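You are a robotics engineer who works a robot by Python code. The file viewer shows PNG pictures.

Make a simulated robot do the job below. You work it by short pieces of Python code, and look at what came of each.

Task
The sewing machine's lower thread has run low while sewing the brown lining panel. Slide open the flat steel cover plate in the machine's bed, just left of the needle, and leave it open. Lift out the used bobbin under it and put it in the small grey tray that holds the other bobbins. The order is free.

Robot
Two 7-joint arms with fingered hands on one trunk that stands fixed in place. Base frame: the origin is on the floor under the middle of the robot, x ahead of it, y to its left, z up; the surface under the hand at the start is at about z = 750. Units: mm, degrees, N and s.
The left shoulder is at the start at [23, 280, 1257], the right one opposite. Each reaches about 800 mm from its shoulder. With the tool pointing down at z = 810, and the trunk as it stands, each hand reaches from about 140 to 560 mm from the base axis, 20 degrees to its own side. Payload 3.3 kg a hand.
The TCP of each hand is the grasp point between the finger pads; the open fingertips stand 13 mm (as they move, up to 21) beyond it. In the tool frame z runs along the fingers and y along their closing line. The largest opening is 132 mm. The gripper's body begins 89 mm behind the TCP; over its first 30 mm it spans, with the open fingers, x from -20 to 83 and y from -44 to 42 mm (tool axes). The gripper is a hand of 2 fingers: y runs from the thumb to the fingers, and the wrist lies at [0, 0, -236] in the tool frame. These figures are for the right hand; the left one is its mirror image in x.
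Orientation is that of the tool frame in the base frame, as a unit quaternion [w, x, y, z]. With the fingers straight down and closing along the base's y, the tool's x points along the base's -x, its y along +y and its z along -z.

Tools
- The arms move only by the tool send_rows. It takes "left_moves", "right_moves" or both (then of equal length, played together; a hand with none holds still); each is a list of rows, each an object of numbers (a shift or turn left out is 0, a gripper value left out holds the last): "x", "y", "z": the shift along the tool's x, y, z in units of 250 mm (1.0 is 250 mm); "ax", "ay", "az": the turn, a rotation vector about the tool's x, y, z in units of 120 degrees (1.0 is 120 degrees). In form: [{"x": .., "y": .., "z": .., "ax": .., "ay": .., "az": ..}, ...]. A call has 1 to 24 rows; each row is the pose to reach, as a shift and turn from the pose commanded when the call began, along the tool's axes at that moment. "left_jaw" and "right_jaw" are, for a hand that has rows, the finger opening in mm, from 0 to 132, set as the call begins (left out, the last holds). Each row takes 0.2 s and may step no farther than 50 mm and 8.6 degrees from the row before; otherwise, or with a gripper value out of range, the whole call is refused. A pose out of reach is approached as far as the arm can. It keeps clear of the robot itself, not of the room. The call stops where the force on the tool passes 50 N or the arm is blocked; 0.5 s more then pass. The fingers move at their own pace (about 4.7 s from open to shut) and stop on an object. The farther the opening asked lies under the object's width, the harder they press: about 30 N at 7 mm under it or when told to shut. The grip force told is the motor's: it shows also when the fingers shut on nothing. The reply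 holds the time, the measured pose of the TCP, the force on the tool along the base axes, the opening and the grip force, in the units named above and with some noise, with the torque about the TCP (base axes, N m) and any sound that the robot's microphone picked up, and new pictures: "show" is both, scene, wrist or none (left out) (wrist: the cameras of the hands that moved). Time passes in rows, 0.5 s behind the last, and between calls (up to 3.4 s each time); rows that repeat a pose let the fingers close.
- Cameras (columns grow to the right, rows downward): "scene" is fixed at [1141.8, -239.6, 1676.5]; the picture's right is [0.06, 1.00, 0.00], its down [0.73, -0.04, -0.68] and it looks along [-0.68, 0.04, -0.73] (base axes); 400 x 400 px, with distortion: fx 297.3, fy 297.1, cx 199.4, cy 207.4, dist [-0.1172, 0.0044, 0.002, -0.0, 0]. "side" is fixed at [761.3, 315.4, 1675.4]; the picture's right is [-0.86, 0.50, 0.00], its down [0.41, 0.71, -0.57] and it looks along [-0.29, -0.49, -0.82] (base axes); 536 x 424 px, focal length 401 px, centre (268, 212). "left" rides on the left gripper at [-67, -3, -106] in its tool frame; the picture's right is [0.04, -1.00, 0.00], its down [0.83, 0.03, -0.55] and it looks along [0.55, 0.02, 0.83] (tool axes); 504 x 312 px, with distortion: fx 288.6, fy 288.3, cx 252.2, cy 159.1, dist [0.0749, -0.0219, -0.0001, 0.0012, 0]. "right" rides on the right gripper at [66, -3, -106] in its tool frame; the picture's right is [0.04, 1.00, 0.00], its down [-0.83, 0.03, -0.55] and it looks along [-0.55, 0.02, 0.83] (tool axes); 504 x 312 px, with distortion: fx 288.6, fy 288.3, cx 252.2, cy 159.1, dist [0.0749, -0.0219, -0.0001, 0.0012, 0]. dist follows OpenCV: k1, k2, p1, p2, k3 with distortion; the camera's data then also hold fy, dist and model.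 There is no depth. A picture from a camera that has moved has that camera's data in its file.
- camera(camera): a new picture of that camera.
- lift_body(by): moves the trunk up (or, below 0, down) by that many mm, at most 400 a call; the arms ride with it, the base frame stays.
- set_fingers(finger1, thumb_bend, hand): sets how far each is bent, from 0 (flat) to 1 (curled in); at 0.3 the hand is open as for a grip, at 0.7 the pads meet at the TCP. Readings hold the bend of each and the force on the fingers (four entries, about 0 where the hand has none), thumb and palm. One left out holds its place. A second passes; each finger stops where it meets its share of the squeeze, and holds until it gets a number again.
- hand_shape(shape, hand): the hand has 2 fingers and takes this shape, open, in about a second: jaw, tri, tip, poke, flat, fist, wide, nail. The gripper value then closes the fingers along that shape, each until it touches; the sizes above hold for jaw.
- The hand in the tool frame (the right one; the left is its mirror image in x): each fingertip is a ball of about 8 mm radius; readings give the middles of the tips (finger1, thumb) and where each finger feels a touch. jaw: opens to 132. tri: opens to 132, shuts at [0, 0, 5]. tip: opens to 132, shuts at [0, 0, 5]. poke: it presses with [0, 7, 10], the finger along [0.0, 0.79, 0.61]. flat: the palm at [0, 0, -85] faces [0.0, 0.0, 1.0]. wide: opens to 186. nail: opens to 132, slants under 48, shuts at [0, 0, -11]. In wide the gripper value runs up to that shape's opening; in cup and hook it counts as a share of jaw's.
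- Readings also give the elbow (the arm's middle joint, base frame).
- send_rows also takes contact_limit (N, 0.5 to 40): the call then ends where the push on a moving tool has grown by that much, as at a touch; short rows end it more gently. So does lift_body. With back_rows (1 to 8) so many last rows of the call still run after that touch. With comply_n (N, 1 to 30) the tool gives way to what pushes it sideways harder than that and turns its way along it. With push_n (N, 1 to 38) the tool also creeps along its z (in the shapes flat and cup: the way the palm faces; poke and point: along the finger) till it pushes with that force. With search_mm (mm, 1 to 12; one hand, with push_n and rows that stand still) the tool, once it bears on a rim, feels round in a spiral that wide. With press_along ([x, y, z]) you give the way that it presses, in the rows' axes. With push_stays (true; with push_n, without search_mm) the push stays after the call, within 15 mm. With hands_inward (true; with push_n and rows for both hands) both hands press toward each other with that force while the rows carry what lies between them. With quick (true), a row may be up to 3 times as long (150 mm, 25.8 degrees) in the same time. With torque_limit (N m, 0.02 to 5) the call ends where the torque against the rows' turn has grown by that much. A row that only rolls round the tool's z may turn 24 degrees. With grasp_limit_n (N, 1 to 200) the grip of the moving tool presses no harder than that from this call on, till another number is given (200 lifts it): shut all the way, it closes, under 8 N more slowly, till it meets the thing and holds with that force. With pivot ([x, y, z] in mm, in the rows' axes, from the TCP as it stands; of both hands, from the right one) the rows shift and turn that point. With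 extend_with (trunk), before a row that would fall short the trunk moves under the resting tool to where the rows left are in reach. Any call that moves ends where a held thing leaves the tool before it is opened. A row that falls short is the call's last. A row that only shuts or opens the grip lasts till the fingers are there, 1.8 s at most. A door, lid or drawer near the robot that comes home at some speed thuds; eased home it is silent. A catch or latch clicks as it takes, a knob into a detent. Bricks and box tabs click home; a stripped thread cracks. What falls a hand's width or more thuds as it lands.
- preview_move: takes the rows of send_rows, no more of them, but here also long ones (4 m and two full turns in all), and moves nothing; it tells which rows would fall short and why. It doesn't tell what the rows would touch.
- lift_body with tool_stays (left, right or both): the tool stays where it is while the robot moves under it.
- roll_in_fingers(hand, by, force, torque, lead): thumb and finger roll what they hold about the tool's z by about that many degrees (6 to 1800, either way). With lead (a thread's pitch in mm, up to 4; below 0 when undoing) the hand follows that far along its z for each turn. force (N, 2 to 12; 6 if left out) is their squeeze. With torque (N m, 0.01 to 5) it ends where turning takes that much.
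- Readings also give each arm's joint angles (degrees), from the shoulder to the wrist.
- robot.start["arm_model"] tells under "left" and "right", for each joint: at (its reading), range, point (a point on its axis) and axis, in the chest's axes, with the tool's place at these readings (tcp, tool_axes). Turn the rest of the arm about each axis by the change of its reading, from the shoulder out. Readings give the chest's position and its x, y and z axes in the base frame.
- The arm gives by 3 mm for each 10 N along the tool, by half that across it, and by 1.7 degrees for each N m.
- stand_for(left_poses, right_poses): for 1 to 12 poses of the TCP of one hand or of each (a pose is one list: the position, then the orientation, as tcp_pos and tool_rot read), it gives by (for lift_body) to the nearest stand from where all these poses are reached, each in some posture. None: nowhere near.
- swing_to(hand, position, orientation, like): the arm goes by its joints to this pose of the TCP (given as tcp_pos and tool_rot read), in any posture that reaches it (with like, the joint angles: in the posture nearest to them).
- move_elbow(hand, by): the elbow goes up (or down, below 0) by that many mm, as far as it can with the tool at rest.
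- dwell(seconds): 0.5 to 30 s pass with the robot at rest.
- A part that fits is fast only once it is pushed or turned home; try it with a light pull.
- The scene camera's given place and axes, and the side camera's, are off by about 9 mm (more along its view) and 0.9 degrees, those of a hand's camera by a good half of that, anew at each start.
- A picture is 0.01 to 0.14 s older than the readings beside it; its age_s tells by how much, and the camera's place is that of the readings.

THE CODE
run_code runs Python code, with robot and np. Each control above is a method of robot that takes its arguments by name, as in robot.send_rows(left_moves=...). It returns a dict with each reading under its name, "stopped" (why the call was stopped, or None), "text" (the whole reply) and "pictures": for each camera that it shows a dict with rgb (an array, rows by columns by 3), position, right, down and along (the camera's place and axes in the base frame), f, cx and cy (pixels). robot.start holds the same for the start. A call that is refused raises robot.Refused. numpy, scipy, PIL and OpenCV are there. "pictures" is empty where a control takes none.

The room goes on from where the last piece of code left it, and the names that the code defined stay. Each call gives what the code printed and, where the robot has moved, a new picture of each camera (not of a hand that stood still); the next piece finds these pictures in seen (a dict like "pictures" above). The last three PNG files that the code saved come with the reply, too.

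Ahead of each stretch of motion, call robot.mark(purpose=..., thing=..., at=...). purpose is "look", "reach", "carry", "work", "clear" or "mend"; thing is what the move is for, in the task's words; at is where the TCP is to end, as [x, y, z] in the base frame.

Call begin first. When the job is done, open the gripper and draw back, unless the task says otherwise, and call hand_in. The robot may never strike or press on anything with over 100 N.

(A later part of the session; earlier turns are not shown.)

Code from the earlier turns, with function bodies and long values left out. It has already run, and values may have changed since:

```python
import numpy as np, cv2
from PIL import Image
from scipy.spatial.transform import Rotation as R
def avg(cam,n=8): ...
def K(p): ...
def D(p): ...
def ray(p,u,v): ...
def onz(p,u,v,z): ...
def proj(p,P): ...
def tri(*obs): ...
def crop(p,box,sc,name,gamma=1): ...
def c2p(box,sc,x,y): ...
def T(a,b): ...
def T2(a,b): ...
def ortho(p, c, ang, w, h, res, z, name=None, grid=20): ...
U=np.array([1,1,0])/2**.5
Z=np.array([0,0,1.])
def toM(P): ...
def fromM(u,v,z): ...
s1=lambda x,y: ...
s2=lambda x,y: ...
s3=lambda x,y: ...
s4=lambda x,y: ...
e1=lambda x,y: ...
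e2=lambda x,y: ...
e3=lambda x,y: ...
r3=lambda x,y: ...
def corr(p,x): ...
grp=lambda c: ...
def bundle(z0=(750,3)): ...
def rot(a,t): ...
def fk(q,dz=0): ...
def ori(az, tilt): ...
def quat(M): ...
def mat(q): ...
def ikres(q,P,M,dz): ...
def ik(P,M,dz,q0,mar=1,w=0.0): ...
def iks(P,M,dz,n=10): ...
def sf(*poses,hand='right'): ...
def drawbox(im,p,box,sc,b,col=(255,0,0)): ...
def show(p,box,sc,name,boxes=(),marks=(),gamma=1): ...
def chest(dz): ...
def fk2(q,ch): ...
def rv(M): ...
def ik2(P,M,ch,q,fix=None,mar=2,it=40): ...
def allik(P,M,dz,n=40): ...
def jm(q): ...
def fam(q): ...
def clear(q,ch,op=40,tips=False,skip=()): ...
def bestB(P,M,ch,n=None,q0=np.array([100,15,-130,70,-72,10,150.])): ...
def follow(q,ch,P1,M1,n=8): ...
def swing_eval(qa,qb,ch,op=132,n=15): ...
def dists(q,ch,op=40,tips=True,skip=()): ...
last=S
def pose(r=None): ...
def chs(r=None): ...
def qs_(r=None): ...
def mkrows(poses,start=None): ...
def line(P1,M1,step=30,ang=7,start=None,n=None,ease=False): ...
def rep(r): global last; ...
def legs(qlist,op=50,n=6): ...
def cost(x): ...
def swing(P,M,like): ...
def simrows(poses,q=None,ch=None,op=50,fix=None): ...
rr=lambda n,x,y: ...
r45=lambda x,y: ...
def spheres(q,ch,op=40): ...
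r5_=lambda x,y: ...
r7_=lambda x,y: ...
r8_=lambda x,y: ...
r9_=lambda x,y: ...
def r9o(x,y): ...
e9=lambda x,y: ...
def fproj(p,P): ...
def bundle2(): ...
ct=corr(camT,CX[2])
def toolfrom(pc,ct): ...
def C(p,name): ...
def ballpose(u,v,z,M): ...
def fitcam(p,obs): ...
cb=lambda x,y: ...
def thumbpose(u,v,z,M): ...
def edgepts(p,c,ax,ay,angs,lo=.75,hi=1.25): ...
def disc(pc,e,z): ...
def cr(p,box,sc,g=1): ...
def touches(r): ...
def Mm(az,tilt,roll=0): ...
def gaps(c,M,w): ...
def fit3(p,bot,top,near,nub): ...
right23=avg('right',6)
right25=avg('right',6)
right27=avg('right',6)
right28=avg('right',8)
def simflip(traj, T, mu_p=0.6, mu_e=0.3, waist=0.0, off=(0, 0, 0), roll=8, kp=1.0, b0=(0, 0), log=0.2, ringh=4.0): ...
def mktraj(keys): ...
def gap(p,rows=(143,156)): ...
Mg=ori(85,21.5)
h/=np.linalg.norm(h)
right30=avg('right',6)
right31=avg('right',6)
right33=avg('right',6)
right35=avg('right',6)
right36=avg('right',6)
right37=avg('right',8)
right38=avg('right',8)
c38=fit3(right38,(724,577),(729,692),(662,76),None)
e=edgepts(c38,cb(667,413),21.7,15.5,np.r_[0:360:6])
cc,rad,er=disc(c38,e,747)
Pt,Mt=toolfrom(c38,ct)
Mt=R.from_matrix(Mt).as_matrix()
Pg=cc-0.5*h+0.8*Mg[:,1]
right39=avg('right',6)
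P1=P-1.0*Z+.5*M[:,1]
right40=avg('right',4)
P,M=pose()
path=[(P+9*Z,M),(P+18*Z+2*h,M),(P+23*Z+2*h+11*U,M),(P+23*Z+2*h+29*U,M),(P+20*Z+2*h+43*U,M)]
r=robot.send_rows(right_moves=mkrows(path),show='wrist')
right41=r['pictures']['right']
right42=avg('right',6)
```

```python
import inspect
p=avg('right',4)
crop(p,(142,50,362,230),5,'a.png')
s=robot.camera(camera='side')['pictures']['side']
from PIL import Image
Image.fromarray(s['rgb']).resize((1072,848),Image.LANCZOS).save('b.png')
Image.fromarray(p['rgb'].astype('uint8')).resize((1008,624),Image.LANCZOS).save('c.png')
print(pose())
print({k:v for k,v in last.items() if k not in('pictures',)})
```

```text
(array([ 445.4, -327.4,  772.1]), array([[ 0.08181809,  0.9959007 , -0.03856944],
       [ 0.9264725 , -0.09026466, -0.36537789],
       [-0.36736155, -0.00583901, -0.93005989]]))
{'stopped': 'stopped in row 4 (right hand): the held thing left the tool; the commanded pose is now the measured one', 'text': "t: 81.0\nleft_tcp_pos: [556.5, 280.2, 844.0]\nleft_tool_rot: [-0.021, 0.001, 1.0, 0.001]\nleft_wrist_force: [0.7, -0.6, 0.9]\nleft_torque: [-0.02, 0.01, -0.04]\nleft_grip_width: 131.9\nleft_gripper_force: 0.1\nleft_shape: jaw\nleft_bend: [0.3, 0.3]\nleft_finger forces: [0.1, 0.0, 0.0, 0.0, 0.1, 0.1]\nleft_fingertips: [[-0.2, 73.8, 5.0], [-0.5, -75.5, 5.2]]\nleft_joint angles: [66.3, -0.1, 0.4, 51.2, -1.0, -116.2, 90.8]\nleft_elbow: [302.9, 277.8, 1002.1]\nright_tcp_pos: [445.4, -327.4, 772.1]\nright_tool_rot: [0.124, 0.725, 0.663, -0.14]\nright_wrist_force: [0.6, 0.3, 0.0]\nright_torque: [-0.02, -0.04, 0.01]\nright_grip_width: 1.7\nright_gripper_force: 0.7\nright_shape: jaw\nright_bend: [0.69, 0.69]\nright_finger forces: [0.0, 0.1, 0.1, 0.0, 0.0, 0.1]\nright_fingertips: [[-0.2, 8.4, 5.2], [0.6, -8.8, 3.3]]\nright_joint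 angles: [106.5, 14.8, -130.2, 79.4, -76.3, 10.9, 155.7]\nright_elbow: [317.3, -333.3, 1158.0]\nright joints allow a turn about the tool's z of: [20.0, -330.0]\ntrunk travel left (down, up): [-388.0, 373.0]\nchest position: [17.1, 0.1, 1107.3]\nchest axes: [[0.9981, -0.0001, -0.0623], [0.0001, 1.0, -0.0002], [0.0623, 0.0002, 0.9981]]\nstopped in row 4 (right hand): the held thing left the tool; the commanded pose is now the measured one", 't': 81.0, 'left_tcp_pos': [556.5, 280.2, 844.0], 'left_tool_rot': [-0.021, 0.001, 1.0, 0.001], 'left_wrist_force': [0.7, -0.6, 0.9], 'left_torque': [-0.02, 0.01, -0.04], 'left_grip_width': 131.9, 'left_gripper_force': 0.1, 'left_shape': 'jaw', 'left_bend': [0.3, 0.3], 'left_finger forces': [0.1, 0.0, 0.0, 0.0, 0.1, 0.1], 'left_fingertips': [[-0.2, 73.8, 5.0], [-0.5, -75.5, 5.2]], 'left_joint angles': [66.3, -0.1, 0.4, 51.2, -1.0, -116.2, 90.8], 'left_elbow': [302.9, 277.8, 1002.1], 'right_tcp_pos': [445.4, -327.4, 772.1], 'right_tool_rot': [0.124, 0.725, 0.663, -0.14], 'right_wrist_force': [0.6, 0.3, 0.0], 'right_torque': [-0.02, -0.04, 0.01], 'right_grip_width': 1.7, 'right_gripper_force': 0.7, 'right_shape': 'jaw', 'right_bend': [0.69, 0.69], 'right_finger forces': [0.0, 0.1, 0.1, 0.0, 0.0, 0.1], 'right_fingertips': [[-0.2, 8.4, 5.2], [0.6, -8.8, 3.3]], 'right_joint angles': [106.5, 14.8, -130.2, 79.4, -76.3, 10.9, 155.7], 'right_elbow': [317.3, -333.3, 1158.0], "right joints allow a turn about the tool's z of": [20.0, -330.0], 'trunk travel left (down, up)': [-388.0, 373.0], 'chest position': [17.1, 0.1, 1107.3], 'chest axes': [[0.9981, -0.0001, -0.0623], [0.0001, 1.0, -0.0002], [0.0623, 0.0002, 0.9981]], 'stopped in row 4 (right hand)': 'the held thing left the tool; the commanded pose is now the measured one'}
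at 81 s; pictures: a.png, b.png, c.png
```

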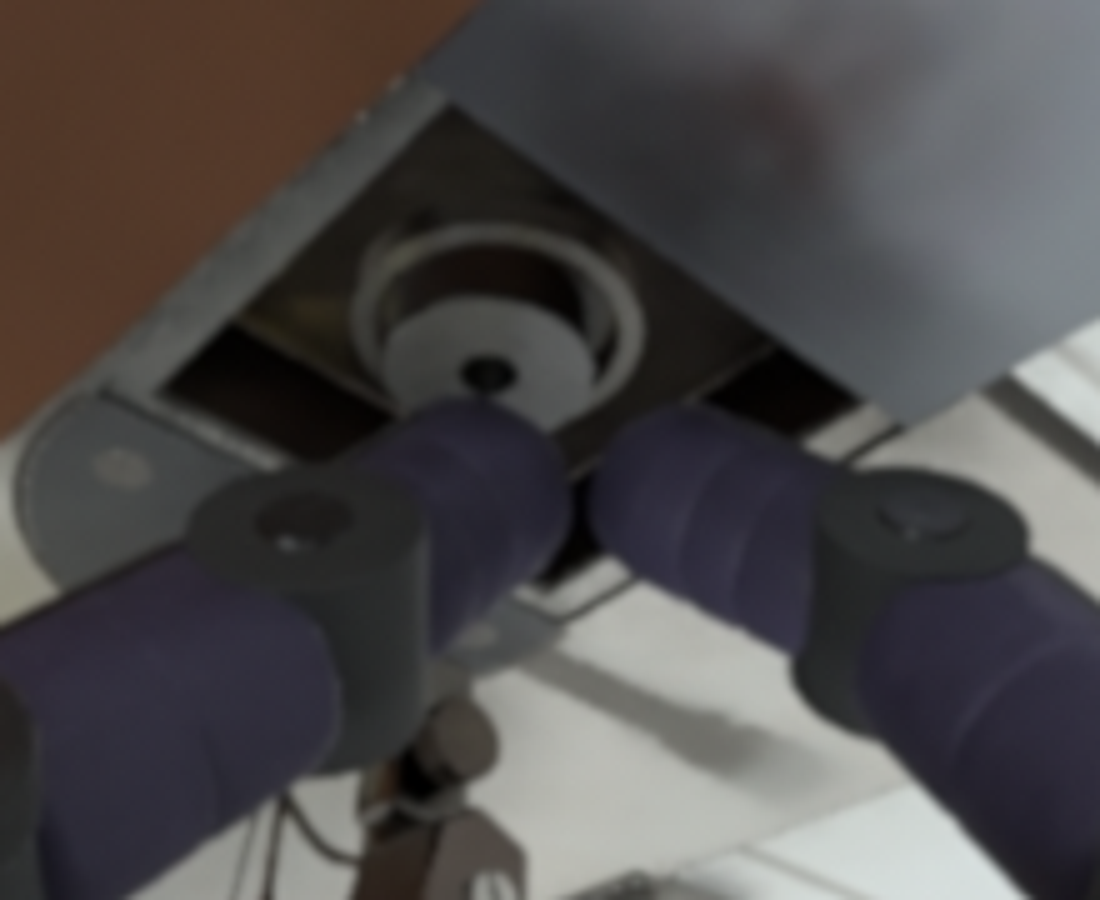

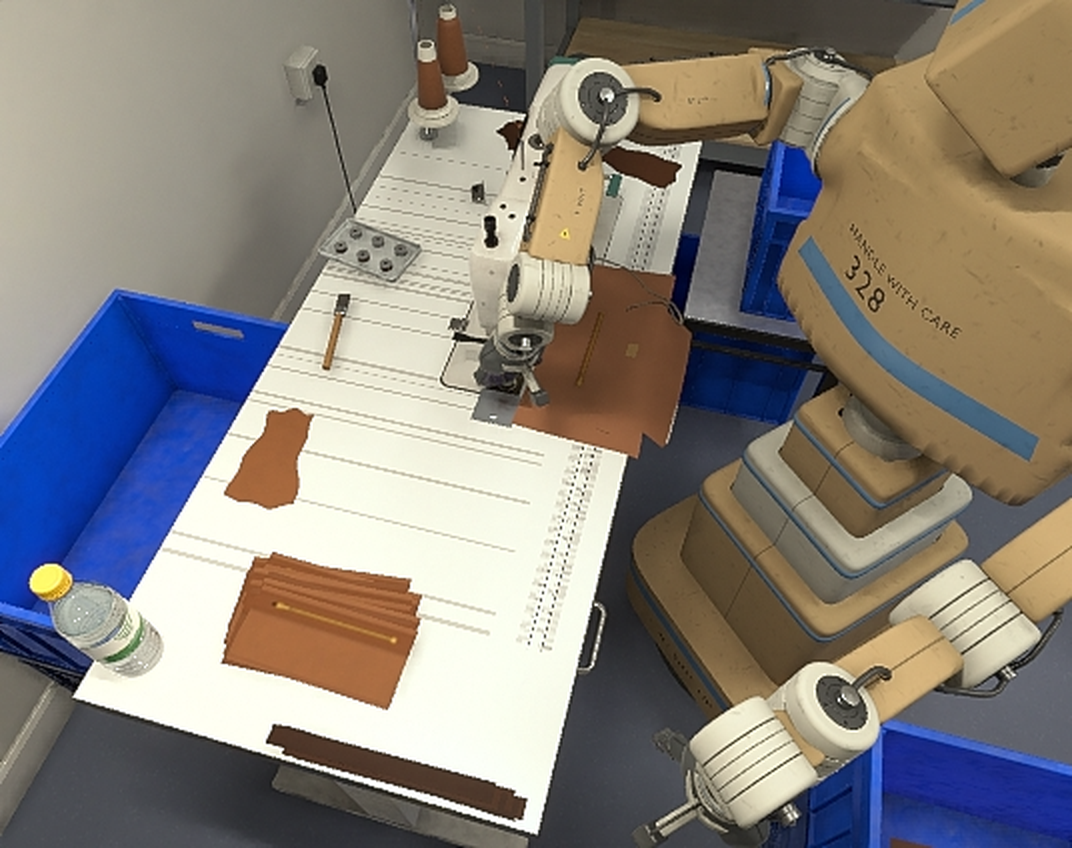

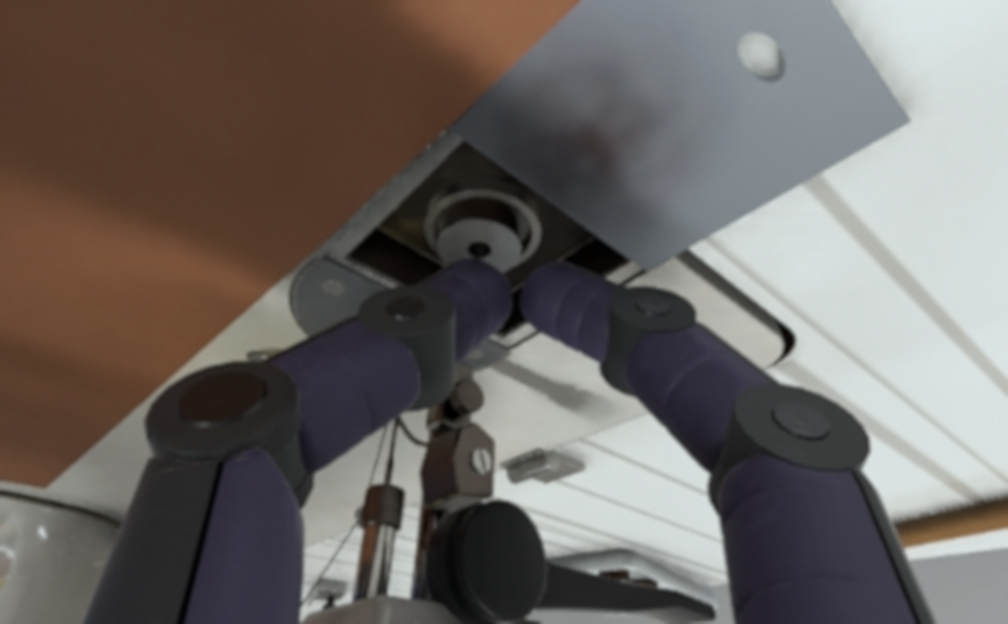

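```python
g=dict(globals())
for k,v in g.items():
    if k.startswith('__'): continue
    t=type(v).__name__
    if isinstance(v,dict) and 'text' in v: print('REPLY',k,v.get('t'),v.get('right_grip_width'),v.get('right_finger forces'))
    elif isinstance(v,(list,tuple)) and len(v) and isinstance(v[0],dict): print('LIST',k,len(v),list(v[0].keys())[:4], v[0].get('t'))
    elif isinstance(v,dict) and 'rgb' in v: print('PIC',k,np.round(v['position'],1))
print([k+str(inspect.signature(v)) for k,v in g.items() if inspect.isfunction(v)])
r=robot.camera(camera='right'); print(r.keys()); print(r['text'])
```

```text
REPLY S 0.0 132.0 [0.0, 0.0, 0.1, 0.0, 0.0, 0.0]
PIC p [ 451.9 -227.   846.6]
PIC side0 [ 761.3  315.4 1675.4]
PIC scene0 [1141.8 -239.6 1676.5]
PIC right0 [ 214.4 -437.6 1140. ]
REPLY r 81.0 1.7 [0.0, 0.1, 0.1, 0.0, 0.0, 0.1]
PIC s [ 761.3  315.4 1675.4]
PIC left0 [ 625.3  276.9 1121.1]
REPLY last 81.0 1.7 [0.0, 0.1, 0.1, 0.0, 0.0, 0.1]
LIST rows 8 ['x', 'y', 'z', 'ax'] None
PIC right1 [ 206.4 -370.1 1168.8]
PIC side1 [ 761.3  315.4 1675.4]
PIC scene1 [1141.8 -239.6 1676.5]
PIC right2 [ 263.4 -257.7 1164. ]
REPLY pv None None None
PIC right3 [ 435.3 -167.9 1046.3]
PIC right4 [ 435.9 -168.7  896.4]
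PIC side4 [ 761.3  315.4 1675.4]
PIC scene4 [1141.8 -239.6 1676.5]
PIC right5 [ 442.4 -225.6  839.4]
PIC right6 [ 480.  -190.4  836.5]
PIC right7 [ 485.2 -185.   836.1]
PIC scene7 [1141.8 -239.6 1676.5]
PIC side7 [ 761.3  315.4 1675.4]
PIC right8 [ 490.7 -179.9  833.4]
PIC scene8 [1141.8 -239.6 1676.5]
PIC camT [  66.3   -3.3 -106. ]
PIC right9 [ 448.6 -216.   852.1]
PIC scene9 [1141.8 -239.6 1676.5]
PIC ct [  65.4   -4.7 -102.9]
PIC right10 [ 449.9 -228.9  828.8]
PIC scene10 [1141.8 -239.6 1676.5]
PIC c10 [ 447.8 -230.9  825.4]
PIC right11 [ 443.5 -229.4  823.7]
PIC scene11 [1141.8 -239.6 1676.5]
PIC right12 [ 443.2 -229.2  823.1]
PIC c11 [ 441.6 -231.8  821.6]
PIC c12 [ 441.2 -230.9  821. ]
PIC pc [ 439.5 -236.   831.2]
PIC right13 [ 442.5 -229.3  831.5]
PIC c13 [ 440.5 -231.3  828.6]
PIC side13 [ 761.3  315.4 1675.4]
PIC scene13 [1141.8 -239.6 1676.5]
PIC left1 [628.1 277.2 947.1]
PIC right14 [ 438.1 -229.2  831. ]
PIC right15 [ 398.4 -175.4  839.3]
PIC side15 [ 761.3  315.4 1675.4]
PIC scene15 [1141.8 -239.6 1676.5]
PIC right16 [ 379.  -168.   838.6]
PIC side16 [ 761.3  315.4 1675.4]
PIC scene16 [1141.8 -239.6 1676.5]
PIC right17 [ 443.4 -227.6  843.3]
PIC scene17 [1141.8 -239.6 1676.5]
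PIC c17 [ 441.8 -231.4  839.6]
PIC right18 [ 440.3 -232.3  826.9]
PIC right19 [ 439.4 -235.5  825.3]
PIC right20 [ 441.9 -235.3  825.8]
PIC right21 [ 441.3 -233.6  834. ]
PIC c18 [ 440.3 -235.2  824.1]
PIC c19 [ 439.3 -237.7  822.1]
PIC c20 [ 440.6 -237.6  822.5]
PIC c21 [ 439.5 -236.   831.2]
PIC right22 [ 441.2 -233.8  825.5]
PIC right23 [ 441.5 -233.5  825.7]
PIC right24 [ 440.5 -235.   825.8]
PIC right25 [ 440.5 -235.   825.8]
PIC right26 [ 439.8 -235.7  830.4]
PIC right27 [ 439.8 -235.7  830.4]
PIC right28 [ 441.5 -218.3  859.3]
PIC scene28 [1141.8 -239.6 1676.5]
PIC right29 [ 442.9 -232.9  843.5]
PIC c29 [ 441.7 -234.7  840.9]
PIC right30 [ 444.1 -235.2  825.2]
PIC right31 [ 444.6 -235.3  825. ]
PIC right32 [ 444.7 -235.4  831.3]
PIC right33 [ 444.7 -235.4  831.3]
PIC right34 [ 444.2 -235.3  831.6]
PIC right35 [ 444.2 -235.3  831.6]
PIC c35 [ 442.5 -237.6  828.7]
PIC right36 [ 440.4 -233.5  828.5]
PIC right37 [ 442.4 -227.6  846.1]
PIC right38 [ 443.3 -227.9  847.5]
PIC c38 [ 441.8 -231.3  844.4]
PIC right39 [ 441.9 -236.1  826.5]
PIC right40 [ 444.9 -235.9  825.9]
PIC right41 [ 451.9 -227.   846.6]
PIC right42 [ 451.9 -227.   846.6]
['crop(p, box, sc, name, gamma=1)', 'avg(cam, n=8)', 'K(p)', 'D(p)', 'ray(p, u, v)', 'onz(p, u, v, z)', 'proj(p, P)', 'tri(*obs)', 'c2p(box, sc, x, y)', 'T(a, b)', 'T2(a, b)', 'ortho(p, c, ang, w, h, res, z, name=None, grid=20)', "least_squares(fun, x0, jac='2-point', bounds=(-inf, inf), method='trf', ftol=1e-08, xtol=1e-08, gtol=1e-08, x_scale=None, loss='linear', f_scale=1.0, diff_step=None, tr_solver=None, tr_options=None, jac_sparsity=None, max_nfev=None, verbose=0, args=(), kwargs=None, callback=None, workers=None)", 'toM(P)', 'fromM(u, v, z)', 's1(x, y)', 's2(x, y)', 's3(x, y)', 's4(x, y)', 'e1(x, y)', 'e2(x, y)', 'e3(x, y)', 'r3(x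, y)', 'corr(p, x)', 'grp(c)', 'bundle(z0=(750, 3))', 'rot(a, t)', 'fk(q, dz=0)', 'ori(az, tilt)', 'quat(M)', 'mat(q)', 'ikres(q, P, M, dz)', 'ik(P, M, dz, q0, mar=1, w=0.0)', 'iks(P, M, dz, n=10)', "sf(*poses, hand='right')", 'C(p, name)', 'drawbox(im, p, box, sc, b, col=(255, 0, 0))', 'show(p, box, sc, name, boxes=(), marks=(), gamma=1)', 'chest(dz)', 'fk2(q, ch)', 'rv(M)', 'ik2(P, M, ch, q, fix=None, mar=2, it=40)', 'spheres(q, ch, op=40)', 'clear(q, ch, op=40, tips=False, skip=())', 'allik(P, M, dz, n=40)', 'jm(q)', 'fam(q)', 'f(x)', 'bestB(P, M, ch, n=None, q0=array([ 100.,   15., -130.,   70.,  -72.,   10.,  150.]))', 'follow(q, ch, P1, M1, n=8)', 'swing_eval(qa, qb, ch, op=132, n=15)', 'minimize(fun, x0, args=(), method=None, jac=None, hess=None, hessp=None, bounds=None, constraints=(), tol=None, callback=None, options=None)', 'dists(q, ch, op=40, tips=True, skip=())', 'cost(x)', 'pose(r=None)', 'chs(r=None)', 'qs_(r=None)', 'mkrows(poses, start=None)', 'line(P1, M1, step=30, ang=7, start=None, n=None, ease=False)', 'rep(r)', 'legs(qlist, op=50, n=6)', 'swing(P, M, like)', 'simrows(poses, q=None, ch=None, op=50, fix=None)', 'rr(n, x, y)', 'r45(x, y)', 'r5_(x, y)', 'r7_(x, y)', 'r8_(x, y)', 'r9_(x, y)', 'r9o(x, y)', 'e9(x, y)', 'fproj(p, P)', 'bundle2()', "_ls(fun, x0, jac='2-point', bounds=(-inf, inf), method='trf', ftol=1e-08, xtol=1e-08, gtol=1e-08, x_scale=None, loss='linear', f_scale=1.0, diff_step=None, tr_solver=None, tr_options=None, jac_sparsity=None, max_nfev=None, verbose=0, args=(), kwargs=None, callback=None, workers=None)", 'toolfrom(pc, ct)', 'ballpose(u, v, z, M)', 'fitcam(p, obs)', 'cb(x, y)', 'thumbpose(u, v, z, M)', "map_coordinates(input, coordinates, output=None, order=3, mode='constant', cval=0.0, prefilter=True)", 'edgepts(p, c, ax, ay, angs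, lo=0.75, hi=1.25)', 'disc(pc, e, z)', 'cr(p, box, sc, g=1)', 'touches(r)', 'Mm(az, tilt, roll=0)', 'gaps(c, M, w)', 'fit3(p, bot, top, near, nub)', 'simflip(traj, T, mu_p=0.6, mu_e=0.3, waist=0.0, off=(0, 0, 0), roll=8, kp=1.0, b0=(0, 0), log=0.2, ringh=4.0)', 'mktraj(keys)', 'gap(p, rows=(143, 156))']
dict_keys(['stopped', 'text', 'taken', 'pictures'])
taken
at 81 s; pictures: none, as the robot has not moved
```

```python
def panel(ps,box,sc,name,g=0.7,cols=2):
    ims=[cr(p,box,sc,g) for p in ps]
    ims=[np.array(i) for i in ims]
    while len(ims)%cols: ims.append(np.zeros_like(ims[0]))
    im=np.vstack([np.hstack(ims[i:i+cols]) for i in range(0,len(ims),cols)])
    Image.fromarray(im.astype('uint8')).save(name)
panel([right39,right40,right30,right31,right33,right35],(182,95,322,185),6,'a.png')
panel([right23,right25,right27,right36,right37,right38],(182,85,322,185),6,'b.png')
Image.fromarray(right28['rgb'].astype('uint8')).resize((1512,936),Image.LANCZOS).save('c.png')
```

```text
at 81 s; pictures: a.png, b.png, c.png
```

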